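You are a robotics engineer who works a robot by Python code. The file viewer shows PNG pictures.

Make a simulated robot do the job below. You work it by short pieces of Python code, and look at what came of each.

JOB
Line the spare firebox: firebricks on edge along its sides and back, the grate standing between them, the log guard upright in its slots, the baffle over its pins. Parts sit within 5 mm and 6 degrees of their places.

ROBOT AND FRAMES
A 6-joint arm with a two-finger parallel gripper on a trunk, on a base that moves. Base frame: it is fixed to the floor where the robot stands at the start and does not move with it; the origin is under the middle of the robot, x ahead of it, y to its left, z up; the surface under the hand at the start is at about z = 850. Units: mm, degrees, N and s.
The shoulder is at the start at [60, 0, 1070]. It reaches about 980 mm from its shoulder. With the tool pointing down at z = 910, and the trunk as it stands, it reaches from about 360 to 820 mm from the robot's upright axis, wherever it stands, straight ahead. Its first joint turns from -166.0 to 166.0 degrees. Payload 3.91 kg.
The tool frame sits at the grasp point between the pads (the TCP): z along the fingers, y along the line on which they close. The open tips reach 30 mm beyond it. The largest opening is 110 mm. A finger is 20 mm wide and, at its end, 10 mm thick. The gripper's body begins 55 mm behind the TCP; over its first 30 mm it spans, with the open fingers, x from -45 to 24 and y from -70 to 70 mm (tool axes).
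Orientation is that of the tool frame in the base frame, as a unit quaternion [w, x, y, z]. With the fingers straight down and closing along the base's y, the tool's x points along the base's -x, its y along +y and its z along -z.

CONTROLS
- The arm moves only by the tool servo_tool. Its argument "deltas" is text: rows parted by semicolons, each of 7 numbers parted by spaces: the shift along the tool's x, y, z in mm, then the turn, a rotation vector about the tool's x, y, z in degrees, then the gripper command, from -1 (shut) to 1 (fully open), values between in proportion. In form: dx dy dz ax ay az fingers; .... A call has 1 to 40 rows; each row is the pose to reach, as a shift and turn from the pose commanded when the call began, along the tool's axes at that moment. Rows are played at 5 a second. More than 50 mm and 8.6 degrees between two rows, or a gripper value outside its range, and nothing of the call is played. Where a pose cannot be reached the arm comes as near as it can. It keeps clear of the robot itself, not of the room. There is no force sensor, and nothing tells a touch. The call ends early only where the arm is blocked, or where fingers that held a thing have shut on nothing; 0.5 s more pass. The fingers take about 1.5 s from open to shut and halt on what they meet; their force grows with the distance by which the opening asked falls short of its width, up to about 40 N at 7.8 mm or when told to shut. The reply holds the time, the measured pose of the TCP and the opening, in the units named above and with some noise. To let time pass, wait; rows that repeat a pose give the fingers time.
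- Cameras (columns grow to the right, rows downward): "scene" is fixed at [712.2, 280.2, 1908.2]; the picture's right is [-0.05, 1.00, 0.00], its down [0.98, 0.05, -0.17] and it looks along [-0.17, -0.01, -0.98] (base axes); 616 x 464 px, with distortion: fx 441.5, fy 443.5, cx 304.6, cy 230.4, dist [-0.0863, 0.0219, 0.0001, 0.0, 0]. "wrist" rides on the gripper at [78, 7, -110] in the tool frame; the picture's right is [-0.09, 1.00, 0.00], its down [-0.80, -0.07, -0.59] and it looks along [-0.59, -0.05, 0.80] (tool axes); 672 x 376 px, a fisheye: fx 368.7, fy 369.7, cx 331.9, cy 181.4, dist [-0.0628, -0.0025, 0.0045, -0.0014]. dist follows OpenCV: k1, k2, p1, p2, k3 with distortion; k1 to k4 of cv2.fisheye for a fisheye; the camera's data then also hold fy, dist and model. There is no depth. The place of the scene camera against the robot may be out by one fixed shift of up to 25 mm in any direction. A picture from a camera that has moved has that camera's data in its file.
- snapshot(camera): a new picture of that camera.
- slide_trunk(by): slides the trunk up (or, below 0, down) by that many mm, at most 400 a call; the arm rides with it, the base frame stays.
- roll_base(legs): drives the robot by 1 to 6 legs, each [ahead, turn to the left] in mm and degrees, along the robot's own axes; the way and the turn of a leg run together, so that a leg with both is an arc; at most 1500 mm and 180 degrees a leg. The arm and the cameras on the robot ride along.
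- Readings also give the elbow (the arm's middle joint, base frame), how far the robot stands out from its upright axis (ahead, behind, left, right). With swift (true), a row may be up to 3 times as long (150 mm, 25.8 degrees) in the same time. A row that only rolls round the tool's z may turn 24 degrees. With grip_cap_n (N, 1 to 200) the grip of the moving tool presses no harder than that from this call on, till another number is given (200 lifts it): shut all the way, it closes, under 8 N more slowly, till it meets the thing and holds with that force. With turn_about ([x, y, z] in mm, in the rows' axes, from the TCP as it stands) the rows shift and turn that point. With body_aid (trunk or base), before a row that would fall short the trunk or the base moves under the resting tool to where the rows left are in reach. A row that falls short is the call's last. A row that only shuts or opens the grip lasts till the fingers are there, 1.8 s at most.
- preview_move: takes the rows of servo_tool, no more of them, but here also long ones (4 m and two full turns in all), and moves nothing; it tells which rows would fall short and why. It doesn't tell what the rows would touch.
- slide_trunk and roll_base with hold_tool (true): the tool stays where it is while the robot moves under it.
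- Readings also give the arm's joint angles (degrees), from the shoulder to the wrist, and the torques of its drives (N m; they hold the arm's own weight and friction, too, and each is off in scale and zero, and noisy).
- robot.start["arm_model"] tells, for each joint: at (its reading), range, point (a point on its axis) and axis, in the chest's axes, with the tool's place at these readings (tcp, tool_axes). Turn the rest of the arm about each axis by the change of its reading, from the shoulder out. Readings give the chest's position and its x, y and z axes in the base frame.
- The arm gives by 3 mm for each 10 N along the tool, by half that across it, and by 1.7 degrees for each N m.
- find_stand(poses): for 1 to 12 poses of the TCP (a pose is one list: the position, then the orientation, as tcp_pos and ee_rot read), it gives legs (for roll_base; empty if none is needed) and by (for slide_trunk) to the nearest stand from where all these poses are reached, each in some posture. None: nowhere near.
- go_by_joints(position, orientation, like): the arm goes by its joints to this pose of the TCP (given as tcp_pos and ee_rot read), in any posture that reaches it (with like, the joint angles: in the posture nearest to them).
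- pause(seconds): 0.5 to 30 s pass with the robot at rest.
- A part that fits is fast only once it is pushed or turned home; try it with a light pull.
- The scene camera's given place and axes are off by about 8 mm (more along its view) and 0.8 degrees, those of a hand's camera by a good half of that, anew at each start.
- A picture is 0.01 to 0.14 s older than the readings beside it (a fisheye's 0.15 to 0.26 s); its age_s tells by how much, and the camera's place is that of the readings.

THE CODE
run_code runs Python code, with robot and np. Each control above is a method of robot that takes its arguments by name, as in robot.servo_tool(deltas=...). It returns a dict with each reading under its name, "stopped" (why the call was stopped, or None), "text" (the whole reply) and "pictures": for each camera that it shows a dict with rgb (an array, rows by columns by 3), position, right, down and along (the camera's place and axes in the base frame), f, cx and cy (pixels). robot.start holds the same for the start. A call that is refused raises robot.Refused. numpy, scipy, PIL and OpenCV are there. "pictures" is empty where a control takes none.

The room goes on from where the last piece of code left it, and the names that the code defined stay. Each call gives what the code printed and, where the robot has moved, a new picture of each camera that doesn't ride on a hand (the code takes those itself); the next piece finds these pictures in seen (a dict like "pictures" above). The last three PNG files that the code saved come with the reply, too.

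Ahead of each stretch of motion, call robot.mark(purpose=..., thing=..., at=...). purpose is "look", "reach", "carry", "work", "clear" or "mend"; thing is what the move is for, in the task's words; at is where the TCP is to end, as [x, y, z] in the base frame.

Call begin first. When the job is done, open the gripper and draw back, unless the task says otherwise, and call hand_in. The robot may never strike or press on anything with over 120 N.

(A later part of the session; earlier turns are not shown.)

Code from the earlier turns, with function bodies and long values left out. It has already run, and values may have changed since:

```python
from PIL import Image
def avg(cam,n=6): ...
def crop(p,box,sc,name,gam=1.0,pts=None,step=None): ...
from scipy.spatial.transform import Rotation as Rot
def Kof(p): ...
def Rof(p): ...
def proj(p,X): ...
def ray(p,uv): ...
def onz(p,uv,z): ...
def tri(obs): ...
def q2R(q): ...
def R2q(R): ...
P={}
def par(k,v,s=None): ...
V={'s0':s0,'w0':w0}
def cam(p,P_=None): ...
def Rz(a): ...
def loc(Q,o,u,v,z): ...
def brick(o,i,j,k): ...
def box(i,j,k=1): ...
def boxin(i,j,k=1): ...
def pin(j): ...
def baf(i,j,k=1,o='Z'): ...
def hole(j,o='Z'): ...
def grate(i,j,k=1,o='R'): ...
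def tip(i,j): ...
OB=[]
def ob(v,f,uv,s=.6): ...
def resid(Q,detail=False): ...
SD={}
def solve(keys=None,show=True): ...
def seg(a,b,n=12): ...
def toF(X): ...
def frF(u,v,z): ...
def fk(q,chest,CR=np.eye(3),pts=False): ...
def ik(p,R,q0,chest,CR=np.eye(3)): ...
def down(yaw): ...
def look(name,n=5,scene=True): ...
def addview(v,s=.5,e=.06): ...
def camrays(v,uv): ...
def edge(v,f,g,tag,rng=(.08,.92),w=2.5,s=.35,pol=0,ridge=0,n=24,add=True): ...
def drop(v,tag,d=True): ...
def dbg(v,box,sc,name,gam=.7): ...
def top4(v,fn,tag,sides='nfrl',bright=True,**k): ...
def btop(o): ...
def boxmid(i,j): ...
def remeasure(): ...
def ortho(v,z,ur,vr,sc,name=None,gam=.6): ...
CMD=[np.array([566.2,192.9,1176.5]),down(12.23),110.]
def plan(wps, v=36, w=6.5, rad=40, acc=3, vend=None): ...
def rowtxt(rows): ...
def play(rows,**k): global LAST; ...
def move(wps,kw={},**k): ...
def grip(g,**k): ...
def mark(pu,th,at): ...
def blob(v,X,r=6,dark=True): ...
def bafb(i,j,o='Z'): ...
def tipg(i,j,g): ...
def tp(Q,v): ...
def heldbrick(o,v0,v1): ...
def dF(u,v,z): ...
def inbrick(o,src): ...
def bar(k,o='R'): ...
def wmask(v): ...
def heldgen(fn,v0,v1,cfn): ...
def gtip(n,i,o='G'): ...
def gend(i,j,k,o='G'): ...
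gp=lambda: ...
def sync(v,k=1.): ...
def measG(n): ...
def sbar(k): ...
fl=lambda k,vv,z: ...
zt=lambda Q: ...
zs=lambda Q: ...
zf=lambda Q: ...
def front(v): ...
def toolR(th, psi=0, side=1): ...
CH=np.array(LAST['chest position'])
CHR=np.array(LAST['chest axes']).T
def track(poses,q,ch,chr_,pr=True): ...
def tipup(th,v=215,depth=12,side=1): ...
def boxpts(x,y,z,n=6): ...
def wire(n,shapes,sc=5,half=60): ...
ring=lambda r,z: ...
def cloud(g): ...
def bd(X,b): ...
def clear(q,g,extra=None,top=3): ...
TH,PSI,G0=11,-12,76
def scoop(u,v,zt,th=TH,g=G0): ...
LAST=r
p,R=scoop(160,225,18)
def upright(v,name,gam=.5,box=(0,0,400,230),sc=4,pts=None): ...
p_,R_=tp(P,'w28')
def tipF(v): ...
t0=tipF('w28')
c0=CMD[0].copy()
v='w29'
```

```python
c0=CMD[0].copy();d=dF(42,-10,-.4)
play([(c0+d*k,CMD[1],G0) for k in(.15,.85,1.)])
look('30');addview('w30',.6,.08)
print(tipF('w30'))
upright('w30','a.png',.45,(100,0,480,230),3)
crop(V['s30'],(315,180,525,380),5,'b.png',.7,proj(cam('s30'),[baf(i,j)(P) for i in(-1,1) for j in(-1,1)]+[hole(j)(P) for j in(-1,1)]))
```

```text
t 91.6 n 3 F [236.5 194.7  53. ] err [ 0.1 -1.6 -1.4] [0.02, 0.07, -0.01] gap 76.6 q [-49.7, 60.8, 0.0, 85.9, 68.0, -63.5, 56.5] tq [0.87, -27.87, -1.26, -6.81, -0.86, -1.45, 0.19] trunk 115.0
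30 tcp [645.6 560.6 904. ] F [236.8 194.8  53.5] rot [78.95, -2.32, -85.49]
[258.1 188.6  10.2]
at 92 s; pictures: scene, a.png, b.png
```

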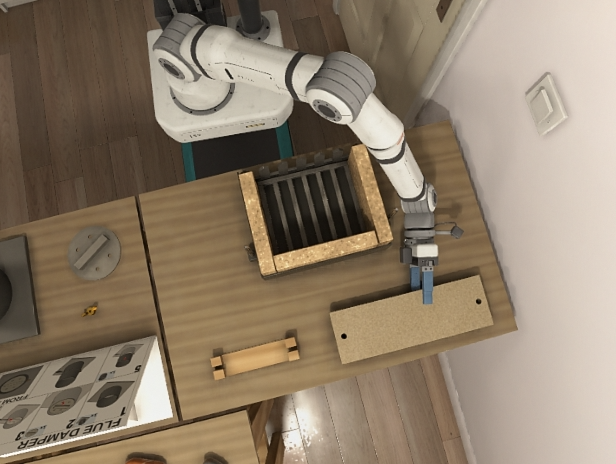

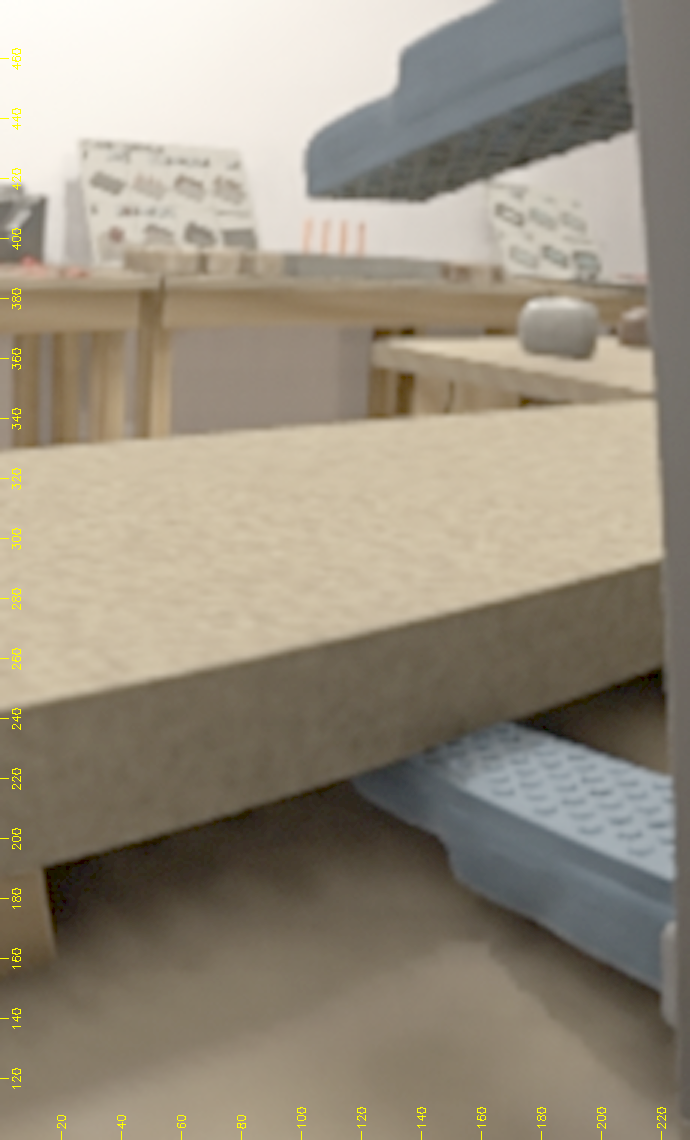

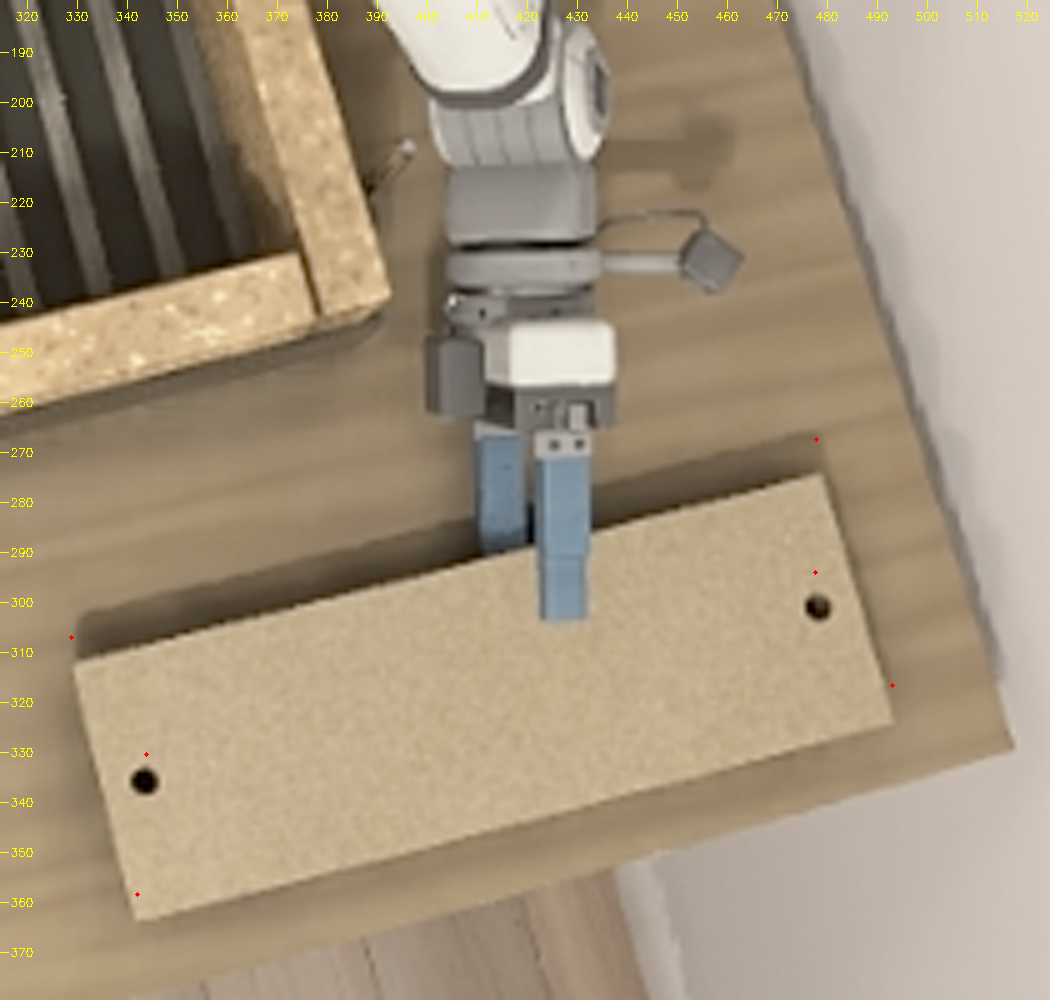

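```python
def holesF(v,guess,z):
    V[v].setdefault('x',0); uv=[blob(v,g,7) for g in guess]; return toF(onz(cam(v),uv,P['tz']+z)),uv
h,uv=holesF('s30',[hole(-1)(P)+dF(12,-3,0),hole(1)(P)+dF(16,-3,0)],33);print(h)
print('batten',toF(onz(cam('w30'),[(160,18)],P['tz'])))
q=np.array(LAST['joint angles'])
print(fk(q,CH,CHR)[0]-LAST['tcp_pos'])
for du,dv in((0,0),(30,0),(30,6),(40,0),(40,8)):
    qq,e=ik(CMD[0]+dF(du,dv,0),CMD[1],q,CH,CHR);print(du,dv,qq,clear(qq,G0,None,4))
p_,R_,J=fk(q,CH,CHR,True);ax=seg(J[4],J[5],10);cs=cam('s30');n=np.cross(J[5]-J[4],J[5]-cs['position']);n/=np.linalg.norm(n)
crop(V['s30'],(280,0,500,260),4,'b.png',.9,proj(cs,np.vstack([ax+44*n,ax-44*n,ax])))
```

```text
[[298.8  -4.1  33. ]
 [303.  327.7  33. ]]
batten [[242.6 255.6   0. ]]
[ 0.8 -0.   1.2]
0 0 [-49.9  60.9   0.   85.7  68.1 -63.7  56.4] [(1, 'table'), (14, 'pinL'), (17, 'brk'), (19, 'wallB')]
30 0 [-47.9  63.    0.   80.5  67.8 -61.4  53.5] [(-2, 'pinL'), (1, 'table'), (15, 'brk'), (22, 'L')]
30 6 [-48.3  63.4   0.   79.4  68.5 -61.4  52.8] [(1, 'table'), (2, 'pinL'), (20, 'brk'), (27, 'L')]
40 0 [-47.3  63.7   0.   78.6  67.8 -60.6  52.5] [(-8, 'pinL'), (1, 'table'), (15, 'brk'), (22, 'L')]
40 8 [-47.8  64.3   0.   77.1  68.7 -60.6  51.5] [(-2, 'pinL'), (1, 'table'), (22, 'brk'), (27, 'L')]
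at 92 s; pictures: b.png
```

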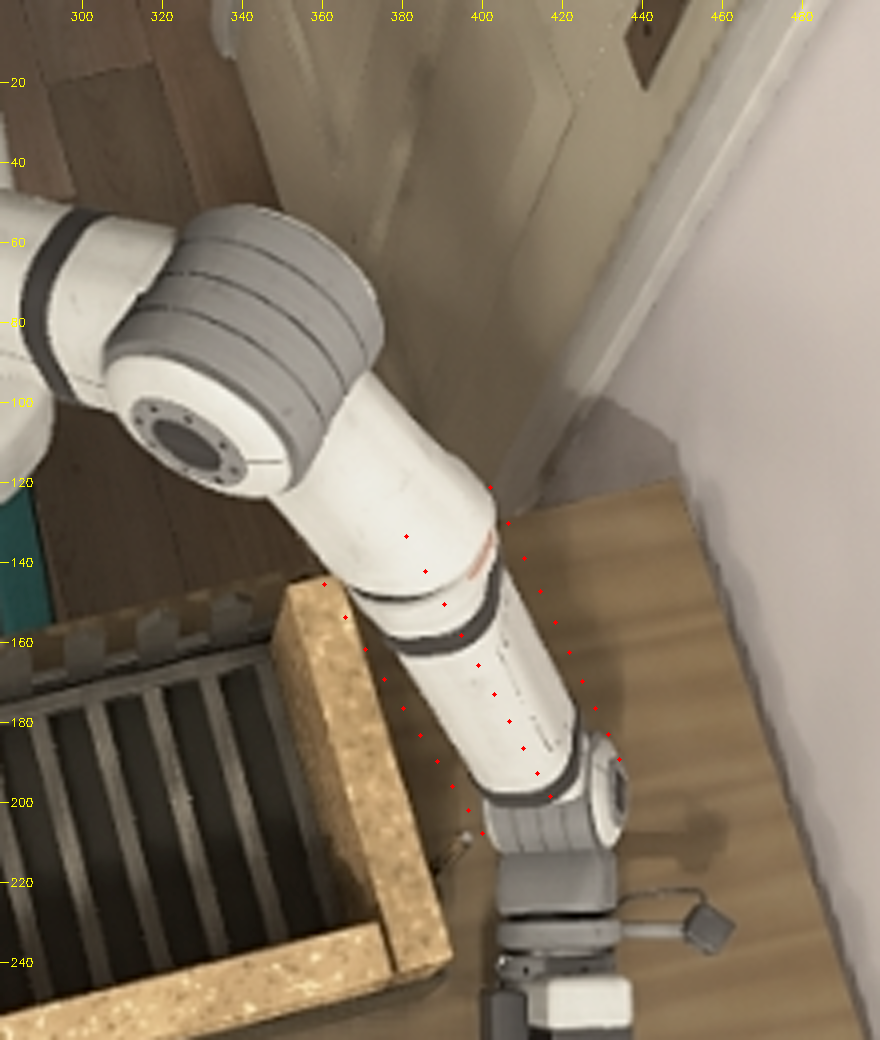

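```python
c0=CMD[0].copy();d=dF(29,10,.2)
play([(c0+d*k,CMD[1],G0) for k in(.2,.8,1.)])
look('31');addview('w31',.6,.08)
print(tipF('w31'))
upright('w31','a.png',.45,(100,0,480,230),3)
crop(V['s31'],(315,180,525,380),5,'b.png',.7,proj(cam('s31'),[baf(i,j)(P) for i in(-1,1) for j in(-1,1)]+[hole(j)(P) for j in(-1,1)]))
```

```text
t 92.4 n 3 F [258.7 204.3  55. ] err [-6.7 -2.   0.4] [-0.56, 1.46, -0.46] gap 76.7 q [-48.8, 62.9, 0.0, 80.0, 70.4, -61.0, 51.2] tq [2.98, -30.27, -1.31, -13.32, -3.23, -0.41, 0.67] trunk 115.0
31 tcp [663.8 577.3 903.6] F [259.1 205.7  53.1] rot [77.91, -3.1, -85.62]
[279.4 198.9   9.4]
at 92 s; pictures: scene, a.png, b.png
```

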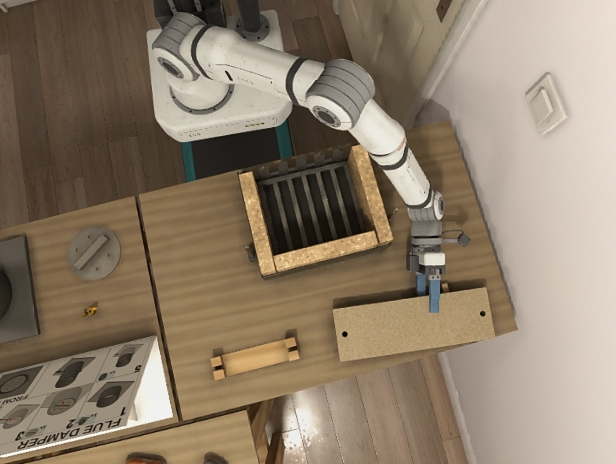

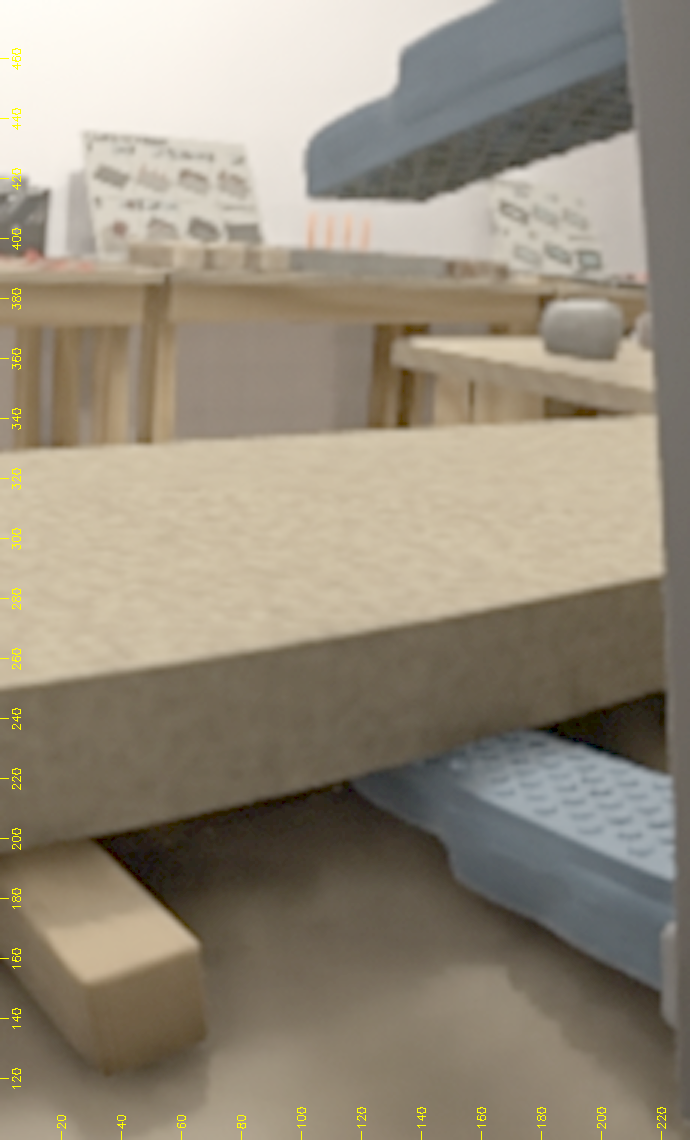

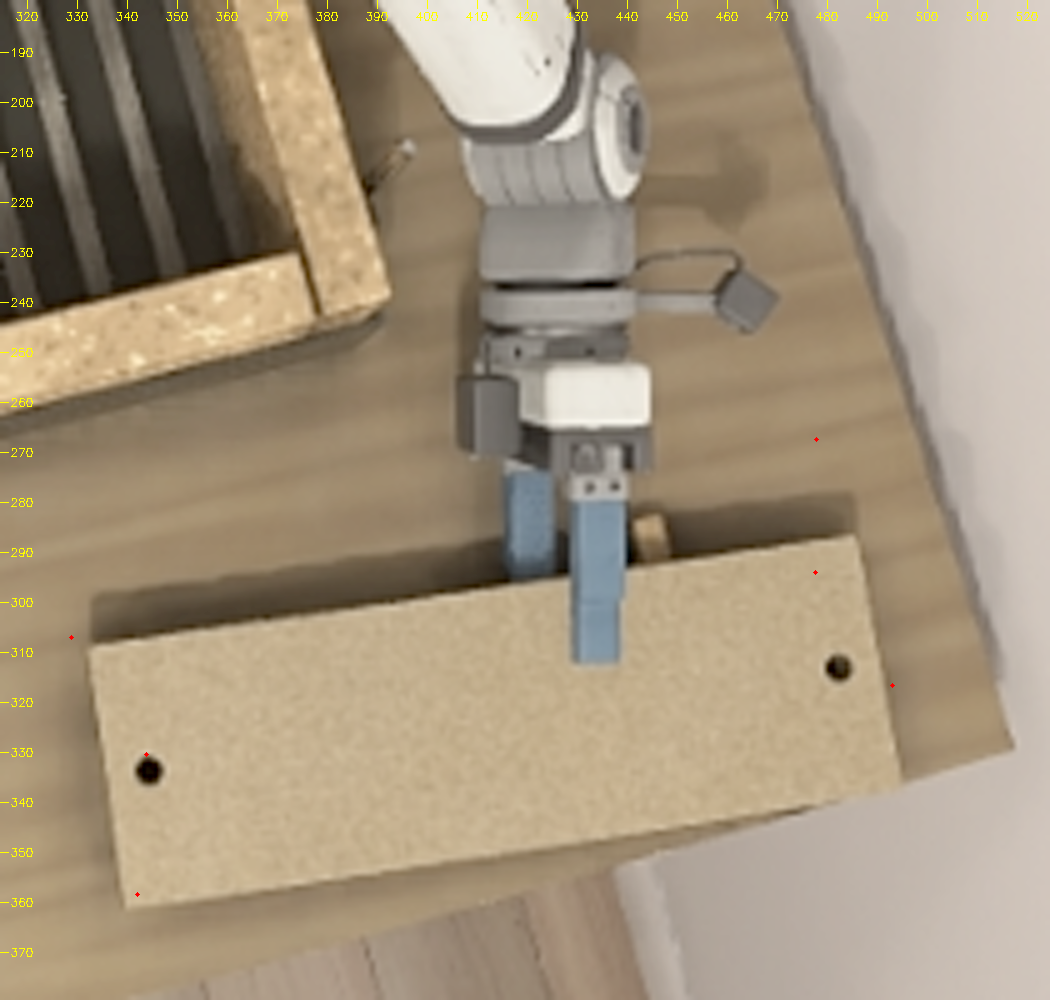

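```python
mark('reach','baffle',scoop(279.5,199,27,16,20)[0])
rows=[];N=9
for i in range(N):
    k=max(0,(i-1)/(N-2)); kg=min(1,i/(N-2))
    p,R=scoop(278.3+1.2*k,199,11.2+15.3*k,11+5*k,76-52*k); rows.append((p,R,76-52*kg))
play(rows)
grip(0)
look('32');addview('w32',.6,.08)
print(tipF('w32'))
upright('w32','a.png',.45,(100,0,480,230),3)
crop(V['s32'],(315,180,525,380),5,'b.png',.7)
```

```text
t 95.0 n 9 F [255.8 206.5  44.3] err [ 1.2  1.2 -1.9] [-0.06, -0.04, -0.07] gap 24.4 q [-49.0, 62.3, 0.0, 80.5, 72.7, -58.2, 49.6] tq [-0.86, -29.13, -1.19, -7.51, -1.05, -1.28, 0.21] trunk 115.0
t 95.5 n 1 F [255.1 205.7  46.3] err [0.5 0.5 0.1] [0.13, -0.28, -0.39] gap 19.7 q [-49.0, 62.3, 0.0, 80.4, 72.7, -58.4, 49.9] tq [-1.08, -26.67, -1.28, -6.57, -0.98, -0.77, 0.07] trunk 115.0
32 tcp [659.6 577.5 897.2] F [255.1 207.1  46.7] rot [74.56, -2.98, -85.45]
[280.7 200.8  29.2]
at 96 s; pictures: scene, a.png, b.png
```

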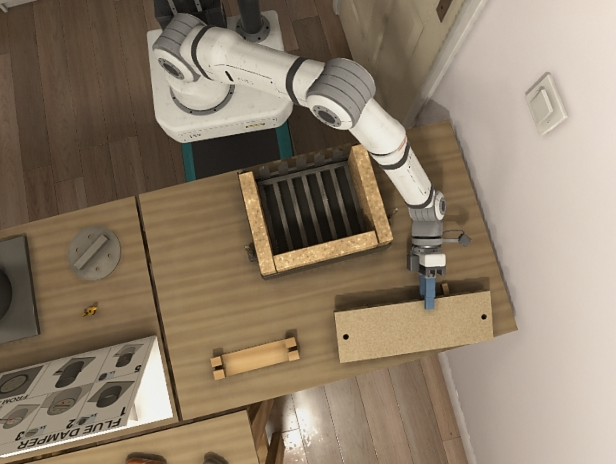

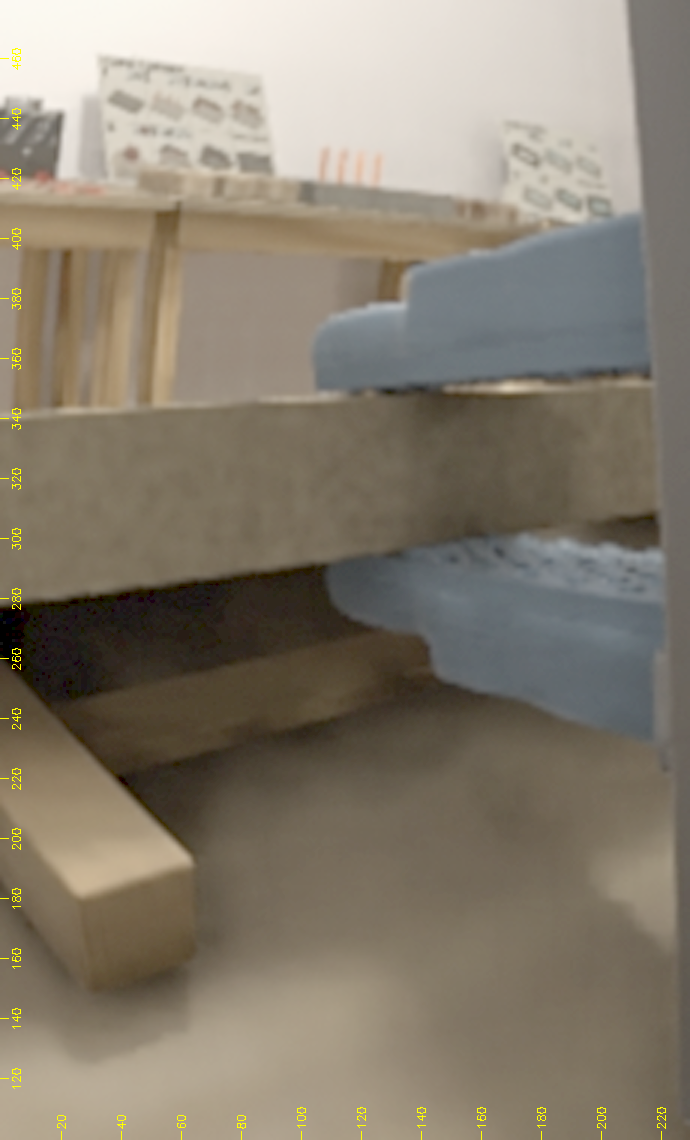

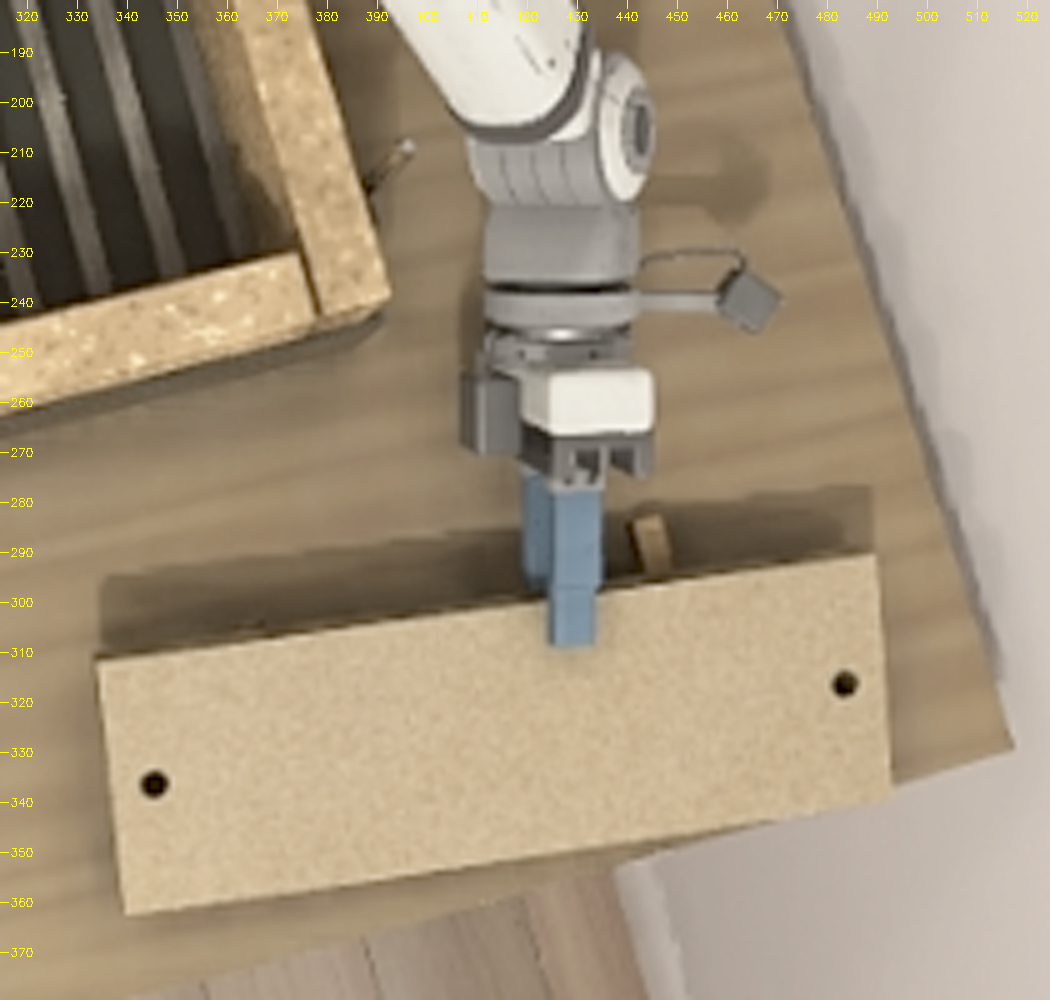

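```python
mark('carry','baffle',frF(-8,32,138))
move([(frF(250,206,64),toolR(11,PSI),None),(frF(228,206,82),toolR(5,PSI),None)],v=12,w=3,rad=8)
look('33');addview('w33',.6,.08)
upright('w33','a.png',.45,(100,0,480,230),3)
crop(V['s33'],(315,160,525,380),5,'b.png',.7)
```

```text
t 97.8 n 7 F [228.4 207.   82.4] err [0.4 1.  0.4] [0.17, 0.1, -0.01] gap 19.7 q [-51.3, 59.7, 0.0, 86.7, 66.2, -69.1, 58.5] tq [-0.56, -30.41, -1.3, -8.07, -1.46, -2.52, 0.03] trunk 115.0
33 tcp [634.4 568.4 933.7] F [228.3 205.5  83.2] rot [84.82, -0.97, -85.57]
at 98 s; pictures: scene, a.png, b.png
```

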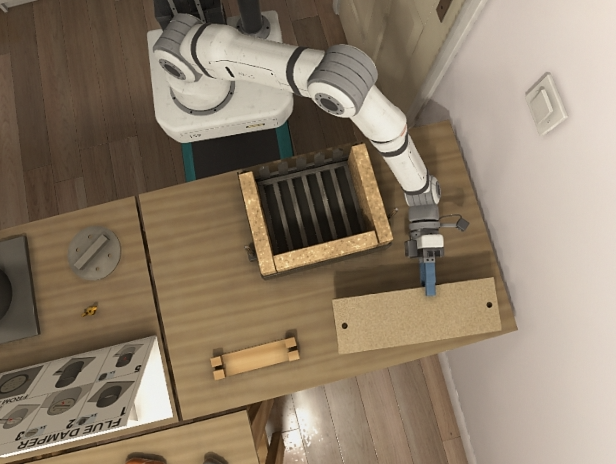

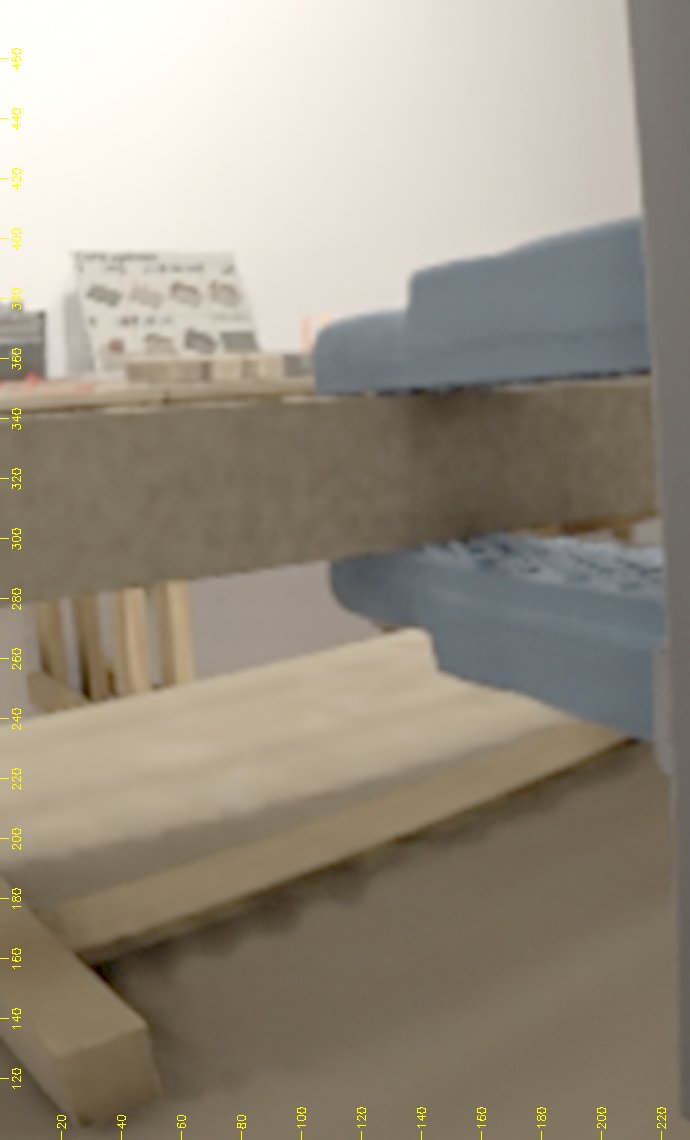

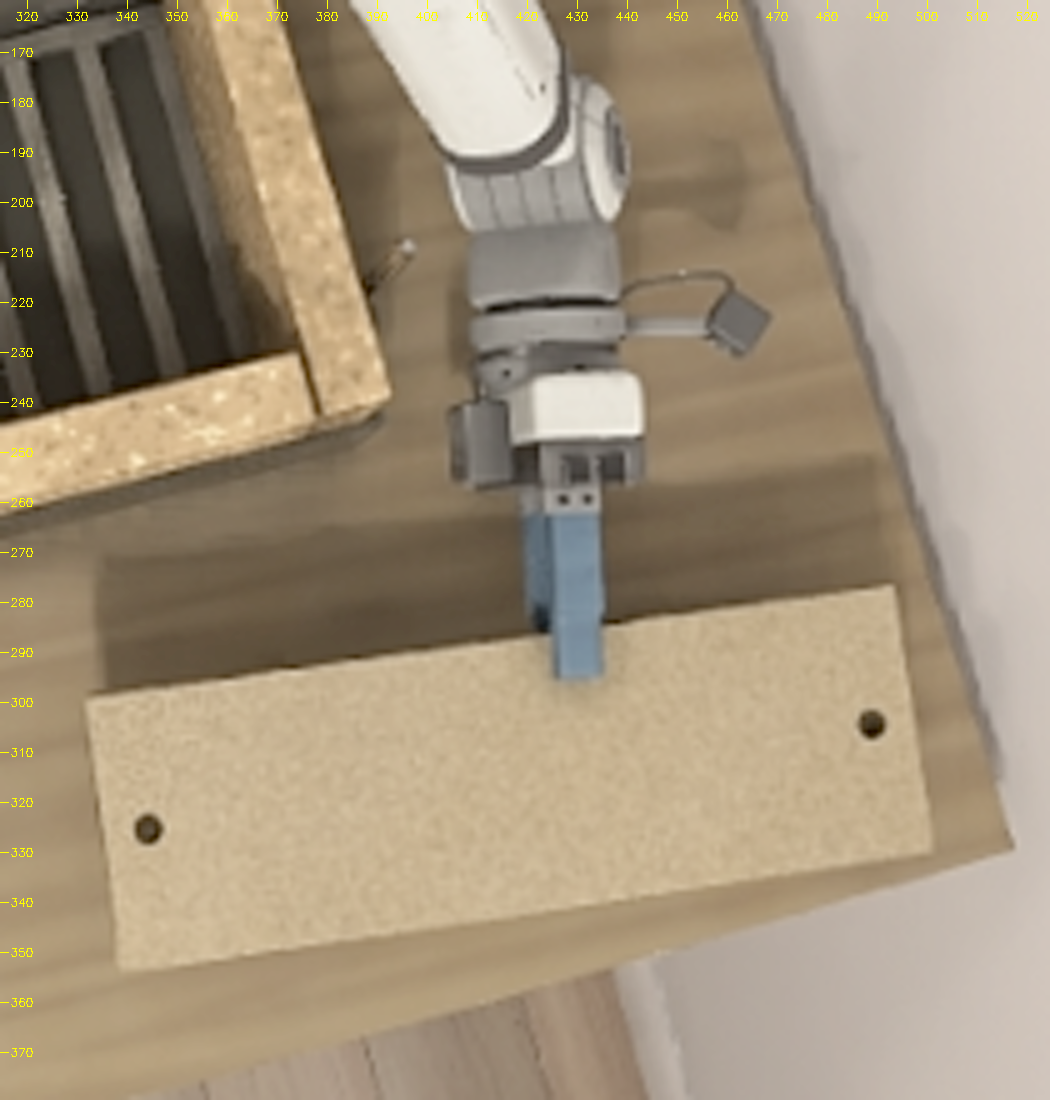

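```python
par('H_x',-25,15);par('H_y',0,.4);par('H_z',75,15);par('H_a',6,5);par('H_p',0,.5);par('H_r',0,.5)
B2T=np.array([[0,1,0],[0,0,1],[1,0,0.]])
def HinT(Q): return np.array([Q['H_x'],Q['H_y'],Q['H_z']]),B2T@Rot.from_euler('zyx',[Q['H_a'],Q['H_p'],Q['H_r']],degrees=True).as_matrix()
def hpt(v,fn):
    def f(Q):
        c,Rb=HinT(Q);p,R=tp(Q,v);return p+R@(c+Rb@np.array(fn(Q)))
    return f
def hbaf(v,k=1): return lambda i,j:hpt(v,lambda Q:[i*Q['Z_D']/2,j*Q['Z_W']/2,k*Q['Z_T']/2])
def hhole(v,j,k=1): return hpt(v,lambda Q:[Q['Z_hu'],j*Q['pin_v'],k*Q['Z_T']/2])
HK=['H_x','H_y','H_z','H_a','H_p','H_r']
n0=len(OB);ob('s33',hhole('w33',-1),(344.2,325.2));ob('s33',hhole('w33',1),(488.8,304.2));solve(HK);del OB[n0:]
def measH(n,wrist=True):
    s,w='s'+n,'w'+n
    for j in(-1,1): ob(s,hhole(w,j),blob(s,hhole(w,j)(P),6),.3)
    top4(s,hbaf(w),'H','frl',s=.25);top4(s,hbaf(w),'H','n',s=.25,rng=(.03,.97),n=40)
    if wrist: top4(w,hbaf(w,-1),'Hb','n',rng=(.4,.8),n=60,w=4,bright=False,s=.6);top4(w,hbaf(w,1),'Ht','n',rng=(.4,.8),n=60,w=3,bright=False,s=1)
measH('32');measH('33')
solve(show=False);print({k:(round(float(P[k]),2),round(float(SD[k]),2)) for k in P if k[0] in 'Hpt'})
tiles=[]
for v,j,sc in(('s27',-1,16),('s27',1,16),('w0',-1,10),('w0',1,10),('w1',-1,10),('w1',1,10),('w5',-1,10),('w19',1,10)):
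    u=proj(cam(v),pin(j)(P))[0];h=160//sc;x0=min(int(u[0])-h,V[v]['rgb'].shape[1]-2*h);y0=int(u[1])-h
    crop(V[v],(x0,y0,x0+2*h,y0+2*h),sc,'t.png',.8,[u],step=5);tiles.append(np.array(Image.open('t.png')));print(v,j,u)
Image.fromarray(np.vstack([np.hstack(tiles[:4]),np.hstack(tiles[4:])])).save('a.png')
dbg('s33',(315,260,525,380),5,'b.png')
```

```text
cost 114.4 652
  big tool [201.8 119.2] [ 1.4 -0.3]
  big tool [448.8 100.5] [-1.1  0.6]
  big s0 [262.2 277.6] [-1.   0.1]
  big w0 [535.  138.5] [ 1.7 -0.1]
  big w1 [486.5 102.5] [1.8 0.9]
  line w5 hbl [-0.5 -0.9]
H_x -27.8±1.0; H_y -0.0±0.4; H_z 70.8±0.9; H_a 5.2±0.3; H_p -0.0±0.5; H_r -0.0±0.5
cost 173.3 932
  big tool [201.8 119.2] [ 1.4 -0.4]
  big tool [448.8 100.5] [-1.1  0.6]
  big s0 [262.2 277.6] [-1.   0.1]
  big w0 [535.  138.5] [ 1.7 -0.1]
  big w1 [486.5 102.5] [1.8 0.9]
  line w5 hbl [-0.5 -1. ]
{'tz': (850.61, 0.51), 'pin_u': (62.46, 0.54), 'pin_v': (165.59, 0.26), 'pin_H': (157.05, 0.88), 'H_x': (-27.96, 0.7), 'H_y': (-0.08, 0.32), 'H_z': (72.14, 0.67), 'H_a': (5.2, 0.12), 'H_p': (-0.26, 0.3), 'H_r': (0.29, 0.19)}
s27 -1 [245.4 246.6]
s27 1 [396.4 208.7]
w0 -1 [421.5 131.7]
w0 1 [665.5  62.1]
w1 -1 [290.6  54.5]
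w1 1 [622.1  42.3]
w5 -1 [ 22.2 195.1]
w19 1 [585.9 229.2]
at 98 s; pictures: t.png, a.png, b.png
```

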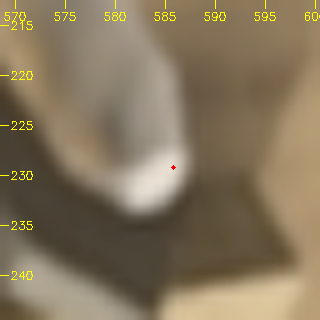

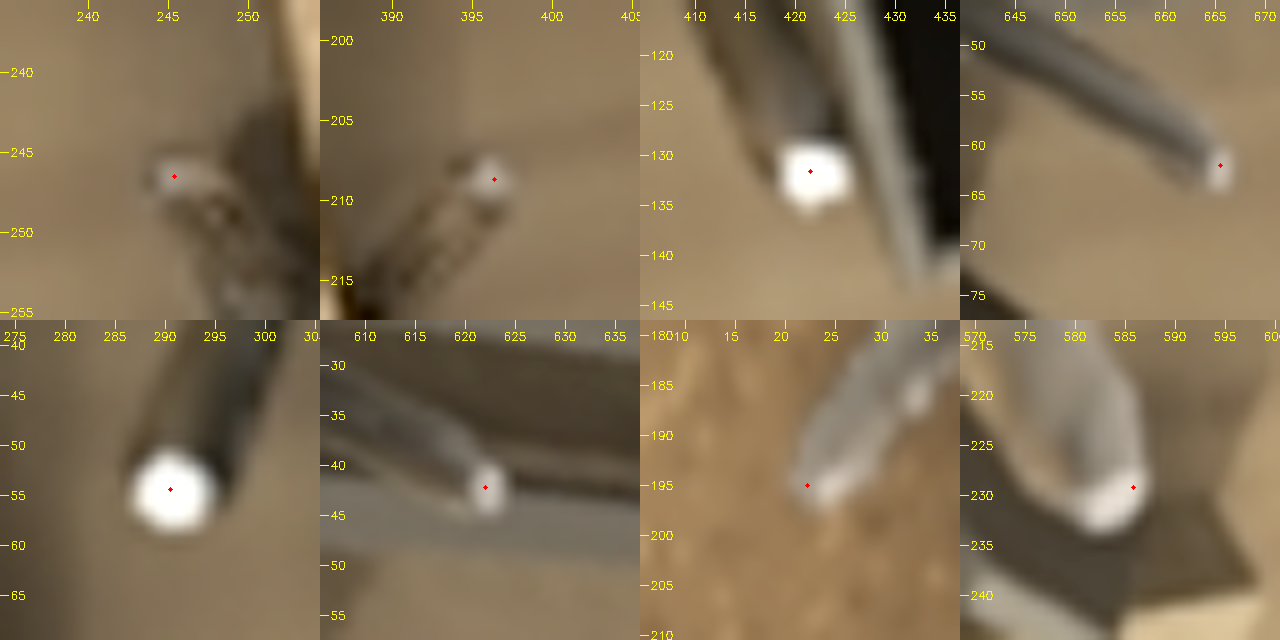

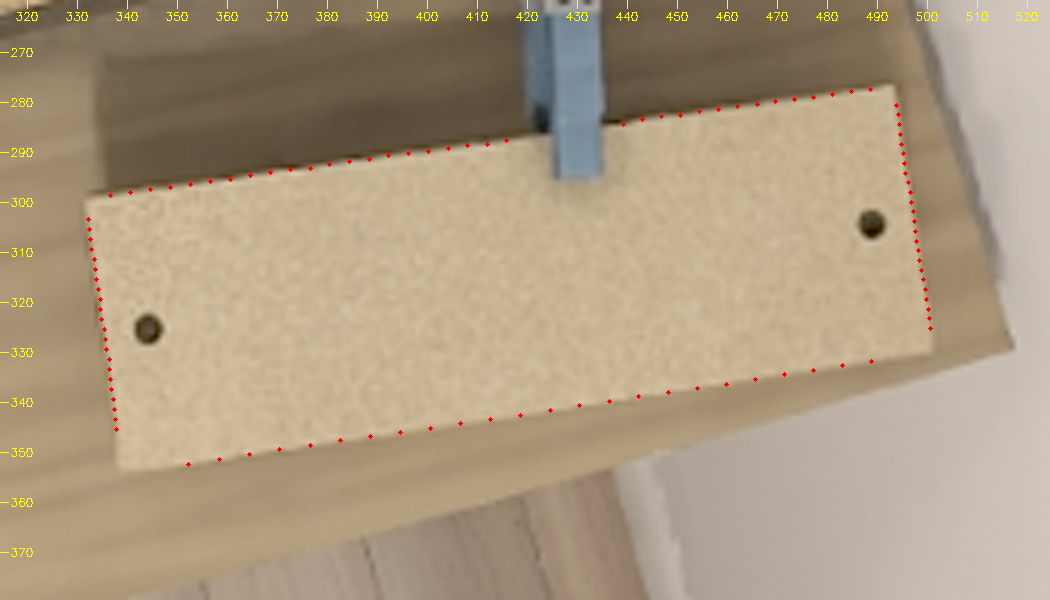

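```python
ob('w19',pin(1),(583.8,230.6),1);ob('w5',pin(-1),(22.8,195.2),1);solve(show=False)
print({k:(round(float(P[k]),2),round(float(SD[k]),2)) for k in P if k[0] in 'Hpt'})
def place(u,v,z,tau,yaw=0):
    c,Rb=HinT(P);R=Rz(P['F_a']+yaw)@Rot.from_euler('y',tau,degrees=True).as_matrix()@Rb.T;return frF(u,v,z)-R@c,R
U=P['pin_u'];q=np.array(LAST['joint angles'])
for nm,(p,R),g in[('over',place(U,0,177,1),20),('in',place(U,0,152,2),20),('seat',place(U,0,135.5,3.5),20),('seat3',place(U,0,135,3),20),('open',place(U,0,152,3.5),76),('back',place(U-26,0,155,4),76),('back2',place(U-26,15,155,4),76),('up',place(U-30,15,260,8),76)]:
    q,e=ik(p,R,q,CH,CHR);print(nm,toF(p)[0],q,round(e,1),clear(q,g,None,4))
wp=[(frF(222,204,205),toolR(4,PSI+2),None),(*place(U+25,10,205,1),None),(*place(U,0,178,1),None)]
rows=plan(wp,v=26,rad=[40,25]);q=np.array(LAST['joint angles'])
c,Rb=HinT(P);bp=c+boxpts((-60,60),(-186,186),(-10,10),30)@Rb.T
for p,R,g in rows:
    q,e=ik(p,R,q,CH,CHR);X=toF(p+bp@R.T);print(toF(p)[0],clear(q,20)[0],'baffle min z',X[:,2].min().round(),'min u',X[:,0].min().round(),'max v',X[:,1].max().round())
print(robot.preview_move(deltas=rowtxt(rows+[(*place(U,0,135.5,3.5),0),(*place(U-26,15,155,4),0),(*place(U-30,15,260,8),0)]))['text'])
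```

```text
cost 174.6 936
  big tool [201.8 119.2] [ 1.5 -0.3]
  big tool [448.8 100.5] [-1.2  0.7]
  big s0 [262.2 277.6] [-1.  0.]
  big w0 [535.  138.5] [ 1.7 -0.1]
  big w1 [486.5 102.5] [1.8 0.9]
  line w5 hbl [-0.5 -1. ]
{'tz': (850.66, 0.51), 'pin_u': (62.69, 0.51), 'pin_v': (165.51, 0.26), 'pin_H': (156.8, 0.7), 'H_x': (-28.09, 0.7), 'H_y': (-0.08, 0.32), 'H_z': (72.14, 0.67), 'H_a': (5.2, 0.12), 'H_p': (-0.26, 0.3), 'H_r': (0.3, 0.19)}
over [ -6.6  34.5 178.5] [-59.3  29.6   0.  145.6  60.4 -86.3  85.4] 0.0 [(26, 't1'), (30, 't0'), (33, 't2'), (39, 'g1')]
in [ -6.5  34.5 154.7] [-59.3  33.5   0.  145.1  60.3 -87.1  88.3] 0.0 [(6, 't1'), (16, 't0'), (17, 'g1'), (19, 'g0')]
seat [ -6.5  34.5 140. ] [-59.2  35.4   0.  144.7  60.2 -86.3  89.5] 0.0 [(3, 't1'), (6, 'g1'), (9, 'g0'), (13, 'g2')]
seat3 [ -6.5  34.5 138.9] [-59.2  35.9   0.  144.7  60.2 -87.   89.9] 0.0 [(4, 'g1'), (4, 't1'), (8, 'g0'), (12, 'L')]
open [ -6.5  34.5 156.5] [-59.2  32.1   0.  145.2  60.4 -85.   87.1] 0.0 [(9, 't1'), (18, 't0'), (21, 't2'), (22, 'g1')]
back [-32.4  34.5 160.1] [-63.6  30.9   0.  147.   65.  -84.9  87.4] 3.3 [(16, 't1'), (19, 't0'), (20, 't2'), (25, 'g0')]
back2 [-32.4  49.5 160.1] [-64.9  31.    0.  145.6  66.2 -84.4  86.2] 0.0 [(12, 't2'), (14, 't1'), (24, 'g1'), (24, 'g2')]
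up [-35.9  49.5 269.9] [-65.3   8.    0.  144.5  72.4 -71.9  62.6] 0.0 [(108, 'L'), (125, 't1'), (125, 't2'), (127, 't0')]
[227.6 206.   90.4] (27, 'pinL') baffle min z 69.0 min u 210.0 max v 355.0
[226.7 205.7 107.5] (27, 'pinL') baffle min z 86.0 min u 211.0 max v 355.0
[225.5 205.2 133.1] (26, 'pinL') baffle min z 113.0 min u 211.0 max v 355.0
[224.2 204.8 158.7] (25, 'pinL') baffle min z 139.0 min u 211.0 max v 355.0
[221.3 203.  182. ] (30, 'pinL') baffle min z 163.0 min u 210.0 max v 353.0
[212.4 196.3 197.4] (32, 'pinL') baffle min z 179.0 min u 203.0 max v 347.0
[197.5 184.8 204.6] (24, 'pinL') baffle min z 187.0 min u 190.0 max v 335.0
[177.7 169.3 205.3] (4, 'pinL') baffle min z 188.0 min u 172.0 max v 320.0
[157.5 153.5 205.5] (3, 'pinL') baffle min z 189.0 min u 154.0 max v 304.0
[137.4 137.7 205.6] (1, 'pinL') baffle min z 190.0 min u 135.0 max v 289.0
[117.2 121.9 205.8] (8, 'pinL') baffle min z 190.0 min u 117.0 max v 273.0
[ 97.  106.1 205.9] (28, 'pinL') baffle min z 191.0 min u 99.0 max v 257.0
[ 76.8  90.2 206.1] (30, 'L') baffle min z 192.0 min u 80.0 max v 241.0
[ 56.6  74.4 206.2] (33, 'L') baffle min z 193.0 min u 62.0 max v 226.0
[ 36.4  58.6 206.3] (40, 'L') baffle min z 193.0 min u 44.0 max v 210.0
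[ 17.  45. 202.] (47, 'L') baffle min z 190.0 min u 26.0 max v 197.0
[  4.3  38.9 191.3] (42, 't1') baffle min z 179.0 min u 13.0 max v 190.0
[ -3.4  35.8 182.9] (31, 't1') baffle min z 170.0 min u 6.0 max v 187.0
[ -6.6  34.5 179.5] (27, 't1') baffle min z 167.0 min u 3.0 max v 186.0
every row is in reach
at 98 s; pictures: scene
```

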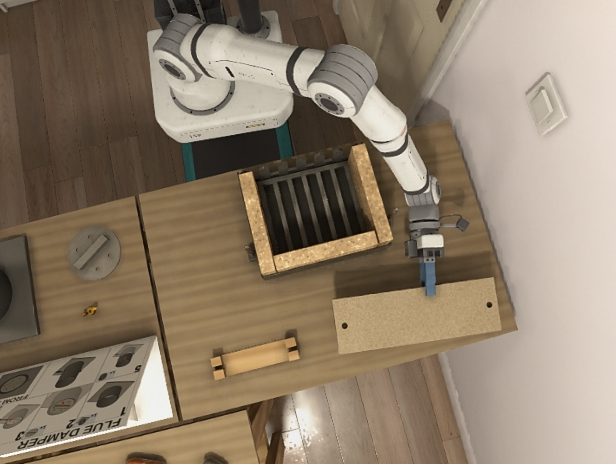

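```python
def intool(n,uv,y):
    p,R=tp(P,'w'+n);c=cam('s'+n);o=R.T@(c['position']-p);d=ray(c,uv)@R;return o+d*((y-o[1])/d[:,1])[:,None]
print('white',intool('33',[(418,234.5),(442,234),(430,247.5),(430,256)],55),'flange',intool('33',[(408.5,224),(438,224),(408.5,210),(438,208)],0))
mark('carry','baffle',place(U,0,135.5,3.5)[0])
wp=[(frF(222,204,242),toolR(4,PSI+2),None),(*place(U+12,5,232,1),None),(*place(U,0,178,1),None)]
rows=plan(wp,v=26,rad=[45,25]);q=np.array(LAST['joint angles']);cl=[]
for p,R,g in rows: q,e=ik(p,R,q,CH,CHR);cl.append(clear(q,20)[0])
print(min(cl));assert min(cl)[0]>20
play(rows)
look('34');addview('w34',.7,.1)
measH('34');solve(show=False)
print({k:round(float(P[k]),2) for k in P if k[0] in 'Hpt'})
print(toF([hhole('w34',j,-1)(P) for j in(-1,1)]))
dbg('s34',(210,100,440,300),5,'b.png');upright('w34','a.png',.6,(0,0,480,230),3)
```

```text
white [[ -30.5   55.  -102.6]
 [  22.3   55.  -101.7]
 [  -6.    55.   -73.8]
 [  -7.2   55.   -55.7]] flange [[ -34.8   -0.  -131.3]
 [  33.9    0.  -128.9]
 [ -32.8    0.  -163.2]
 [  36.4    0.  -165.6]]
(26, 'pinL')
t 102.6 n 22 F [ -6.9  34.3 180.6] err [-0.3 -0.2  1.2] [-0.1, 0.12, -0.26] gap 19.7 q [-59.2, 29.1, 0.0, 145.6, 60.7, -86.2, 85.0] tq [0.09, -17.11, -1.26, -3.66, -0.36, -2.88, -0.02] trunk 115.0
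34 tcp [ 457.   338.2 1031.6] F [ -6.9  34.9 181. ] rot [88.59, -0.53, -79.07]
cost 179.9 958
  big tool [201.8 119.2] [ 1.5 -0.3]
  big tool [448.8 100.5] [-1.2  0.7]
  big s0 [262.2 277.6] [-1.  0.]
  big w0 [535.  138.5] [ 1.7 -0.1]
  big w1 [486.5 102.5] [1.8 0.9]
  line w5 hbl [-0.5 -1. ]
{'tz': 850.69, 'pin_u': 62.69, 'pin_v': 165.5, 'pin_H': 156.76, 'H_x': -28.43, 'H_y': -0.12, 'H_z': 72.1, 'H_a': 5.29, 'H_p': -0.22, 'H_r': 0.35}
[[  61.8 -166.   169.5]
 [  62.6  165.   169.1]]
at 103 s; pictures: scene, b.png, a.png
```

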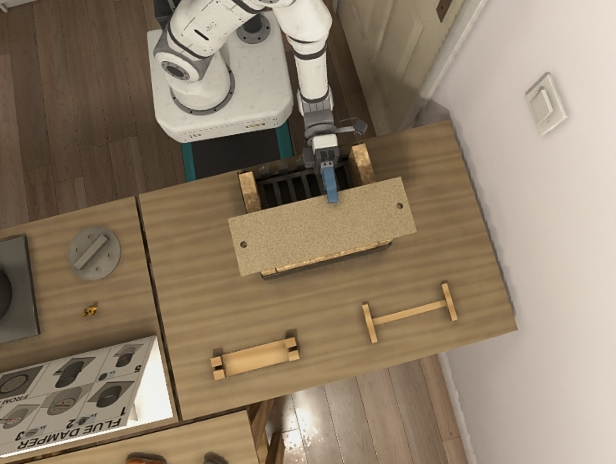

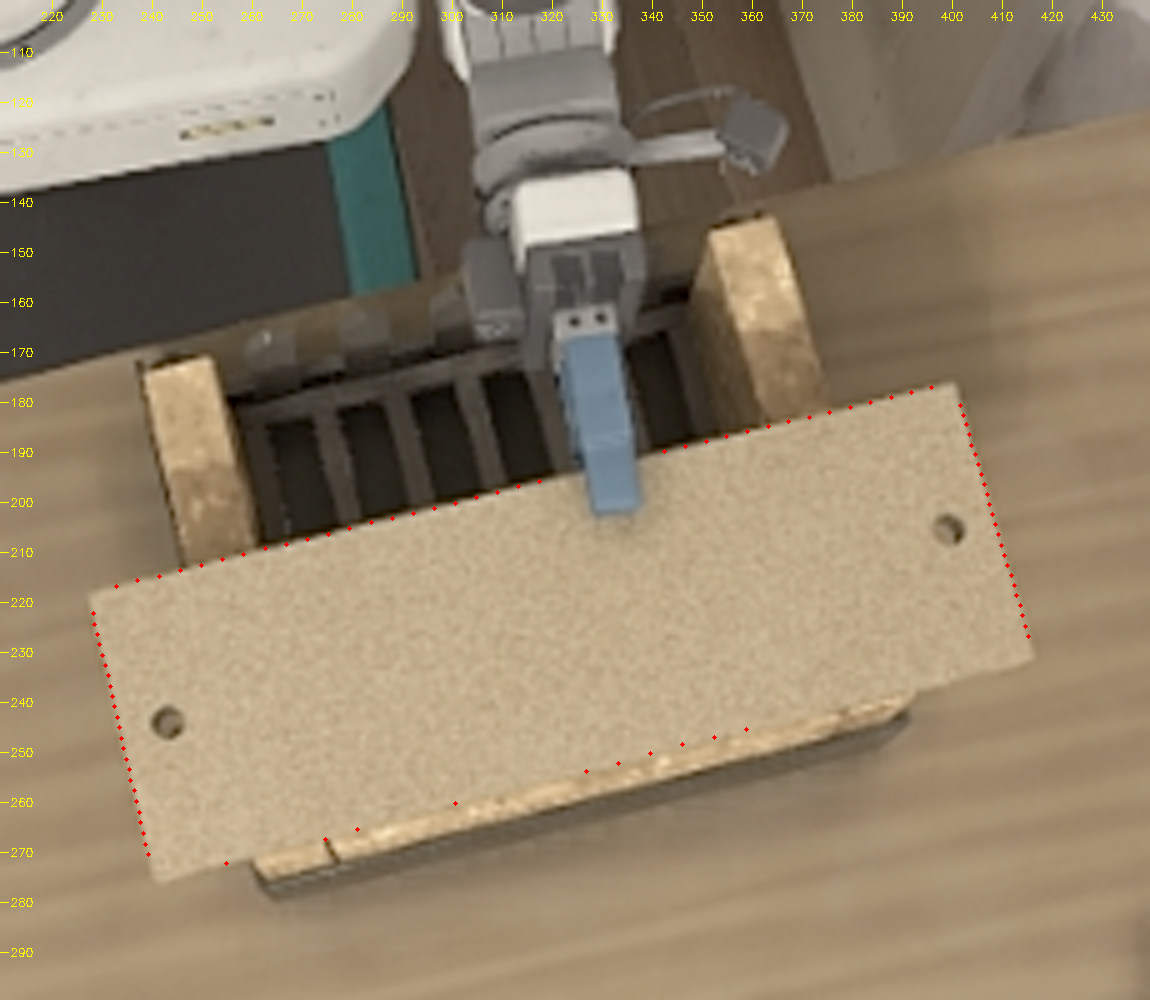

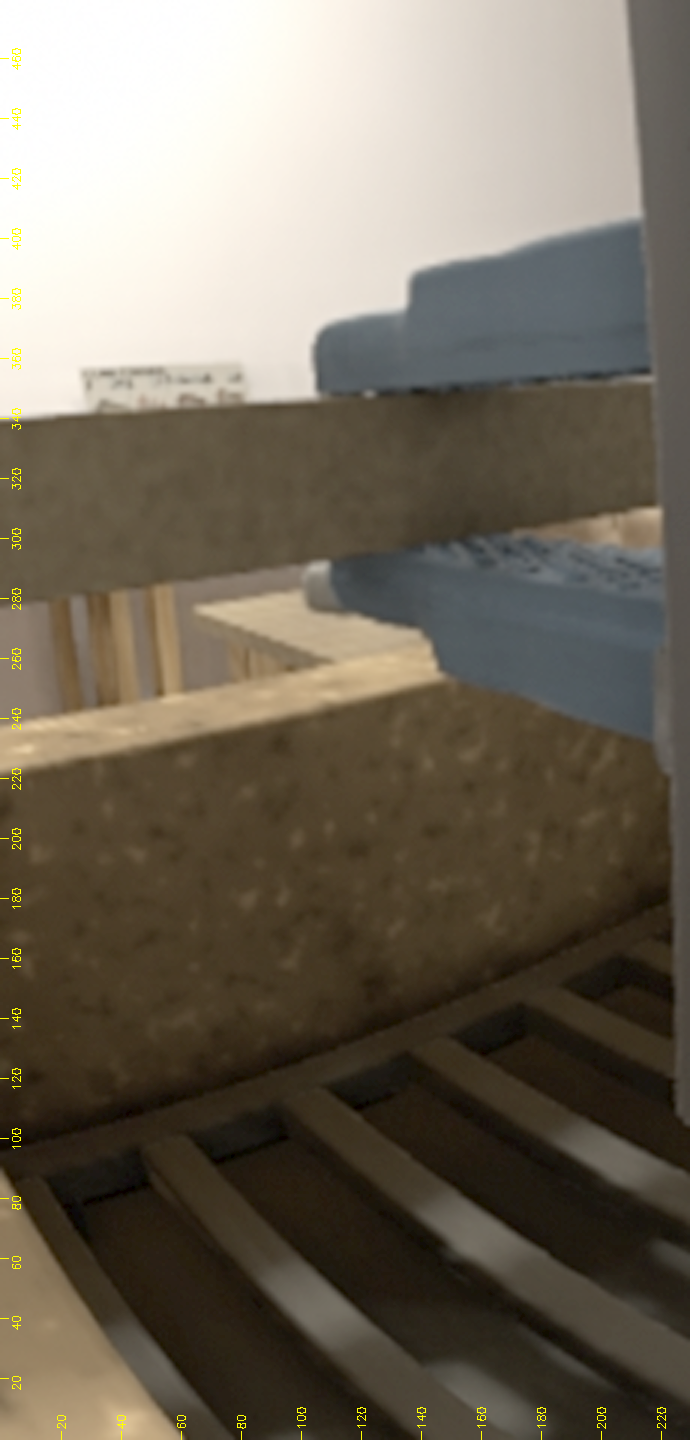

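```python
drop('s34','Hf')
p_,R_=tp(P,'w34');dP=CMD[0]-p_;dR=CMD[1]@R_.T
def placec(*a):
    p,R=place(*a);return p+dP,dR@R
move([(*placec(U,0,157,1.3),None)],v=10)
tq=LAST['joint torques']
ok=abs(tq[5]+2.9)<.45 and abs(tq[6])<.17
print(ok)
if ok: move([(*placec(U,0,135.2,3),None)],v=10)
look('35');addview('w35',.7,.1)
crop(V['s35'],(210,100,440,300),5,'b.png',.7,proj(cam('s35'),[pin(j)(P) for j in(-1,1)]));upright('w35','a.png',.6,(0,0,480,230),3)
```

```text
t 103.9 n 5 F [ -5.9  34.3 158.1] err [ 0.3 -0.6  0.6] [0.02, 0.06, 0.0] gap 19.7 q [-59.0, 33.3, 0.0, 145.3, 59.8, -87.8, 88.5] tq [-0.4, -18.1, -1.23, -3.04, -0.3, -2.86, 0.02] trunk 115.0
True
t 105.0 n 5 F [ -7.4  34.5 139.1] err [-1.3 -0.4  1.4] [-0.08, -0.63, -0.05] gap 19.7 q [-59.0, 36.4, 0.0, 144.7, 59.8, -88.1, 90.4] tq [-0.95, -18.17, -1.37, -2.54, -0.13, -2.38, 0.09] trunk 115.0
35 tcp [458.4 339.7 990.8] F [ -5.1  36.  140.1] rot [87.37, -0.46, -78.57]
at 105 s; pictures: scene, b.png, a.png
```

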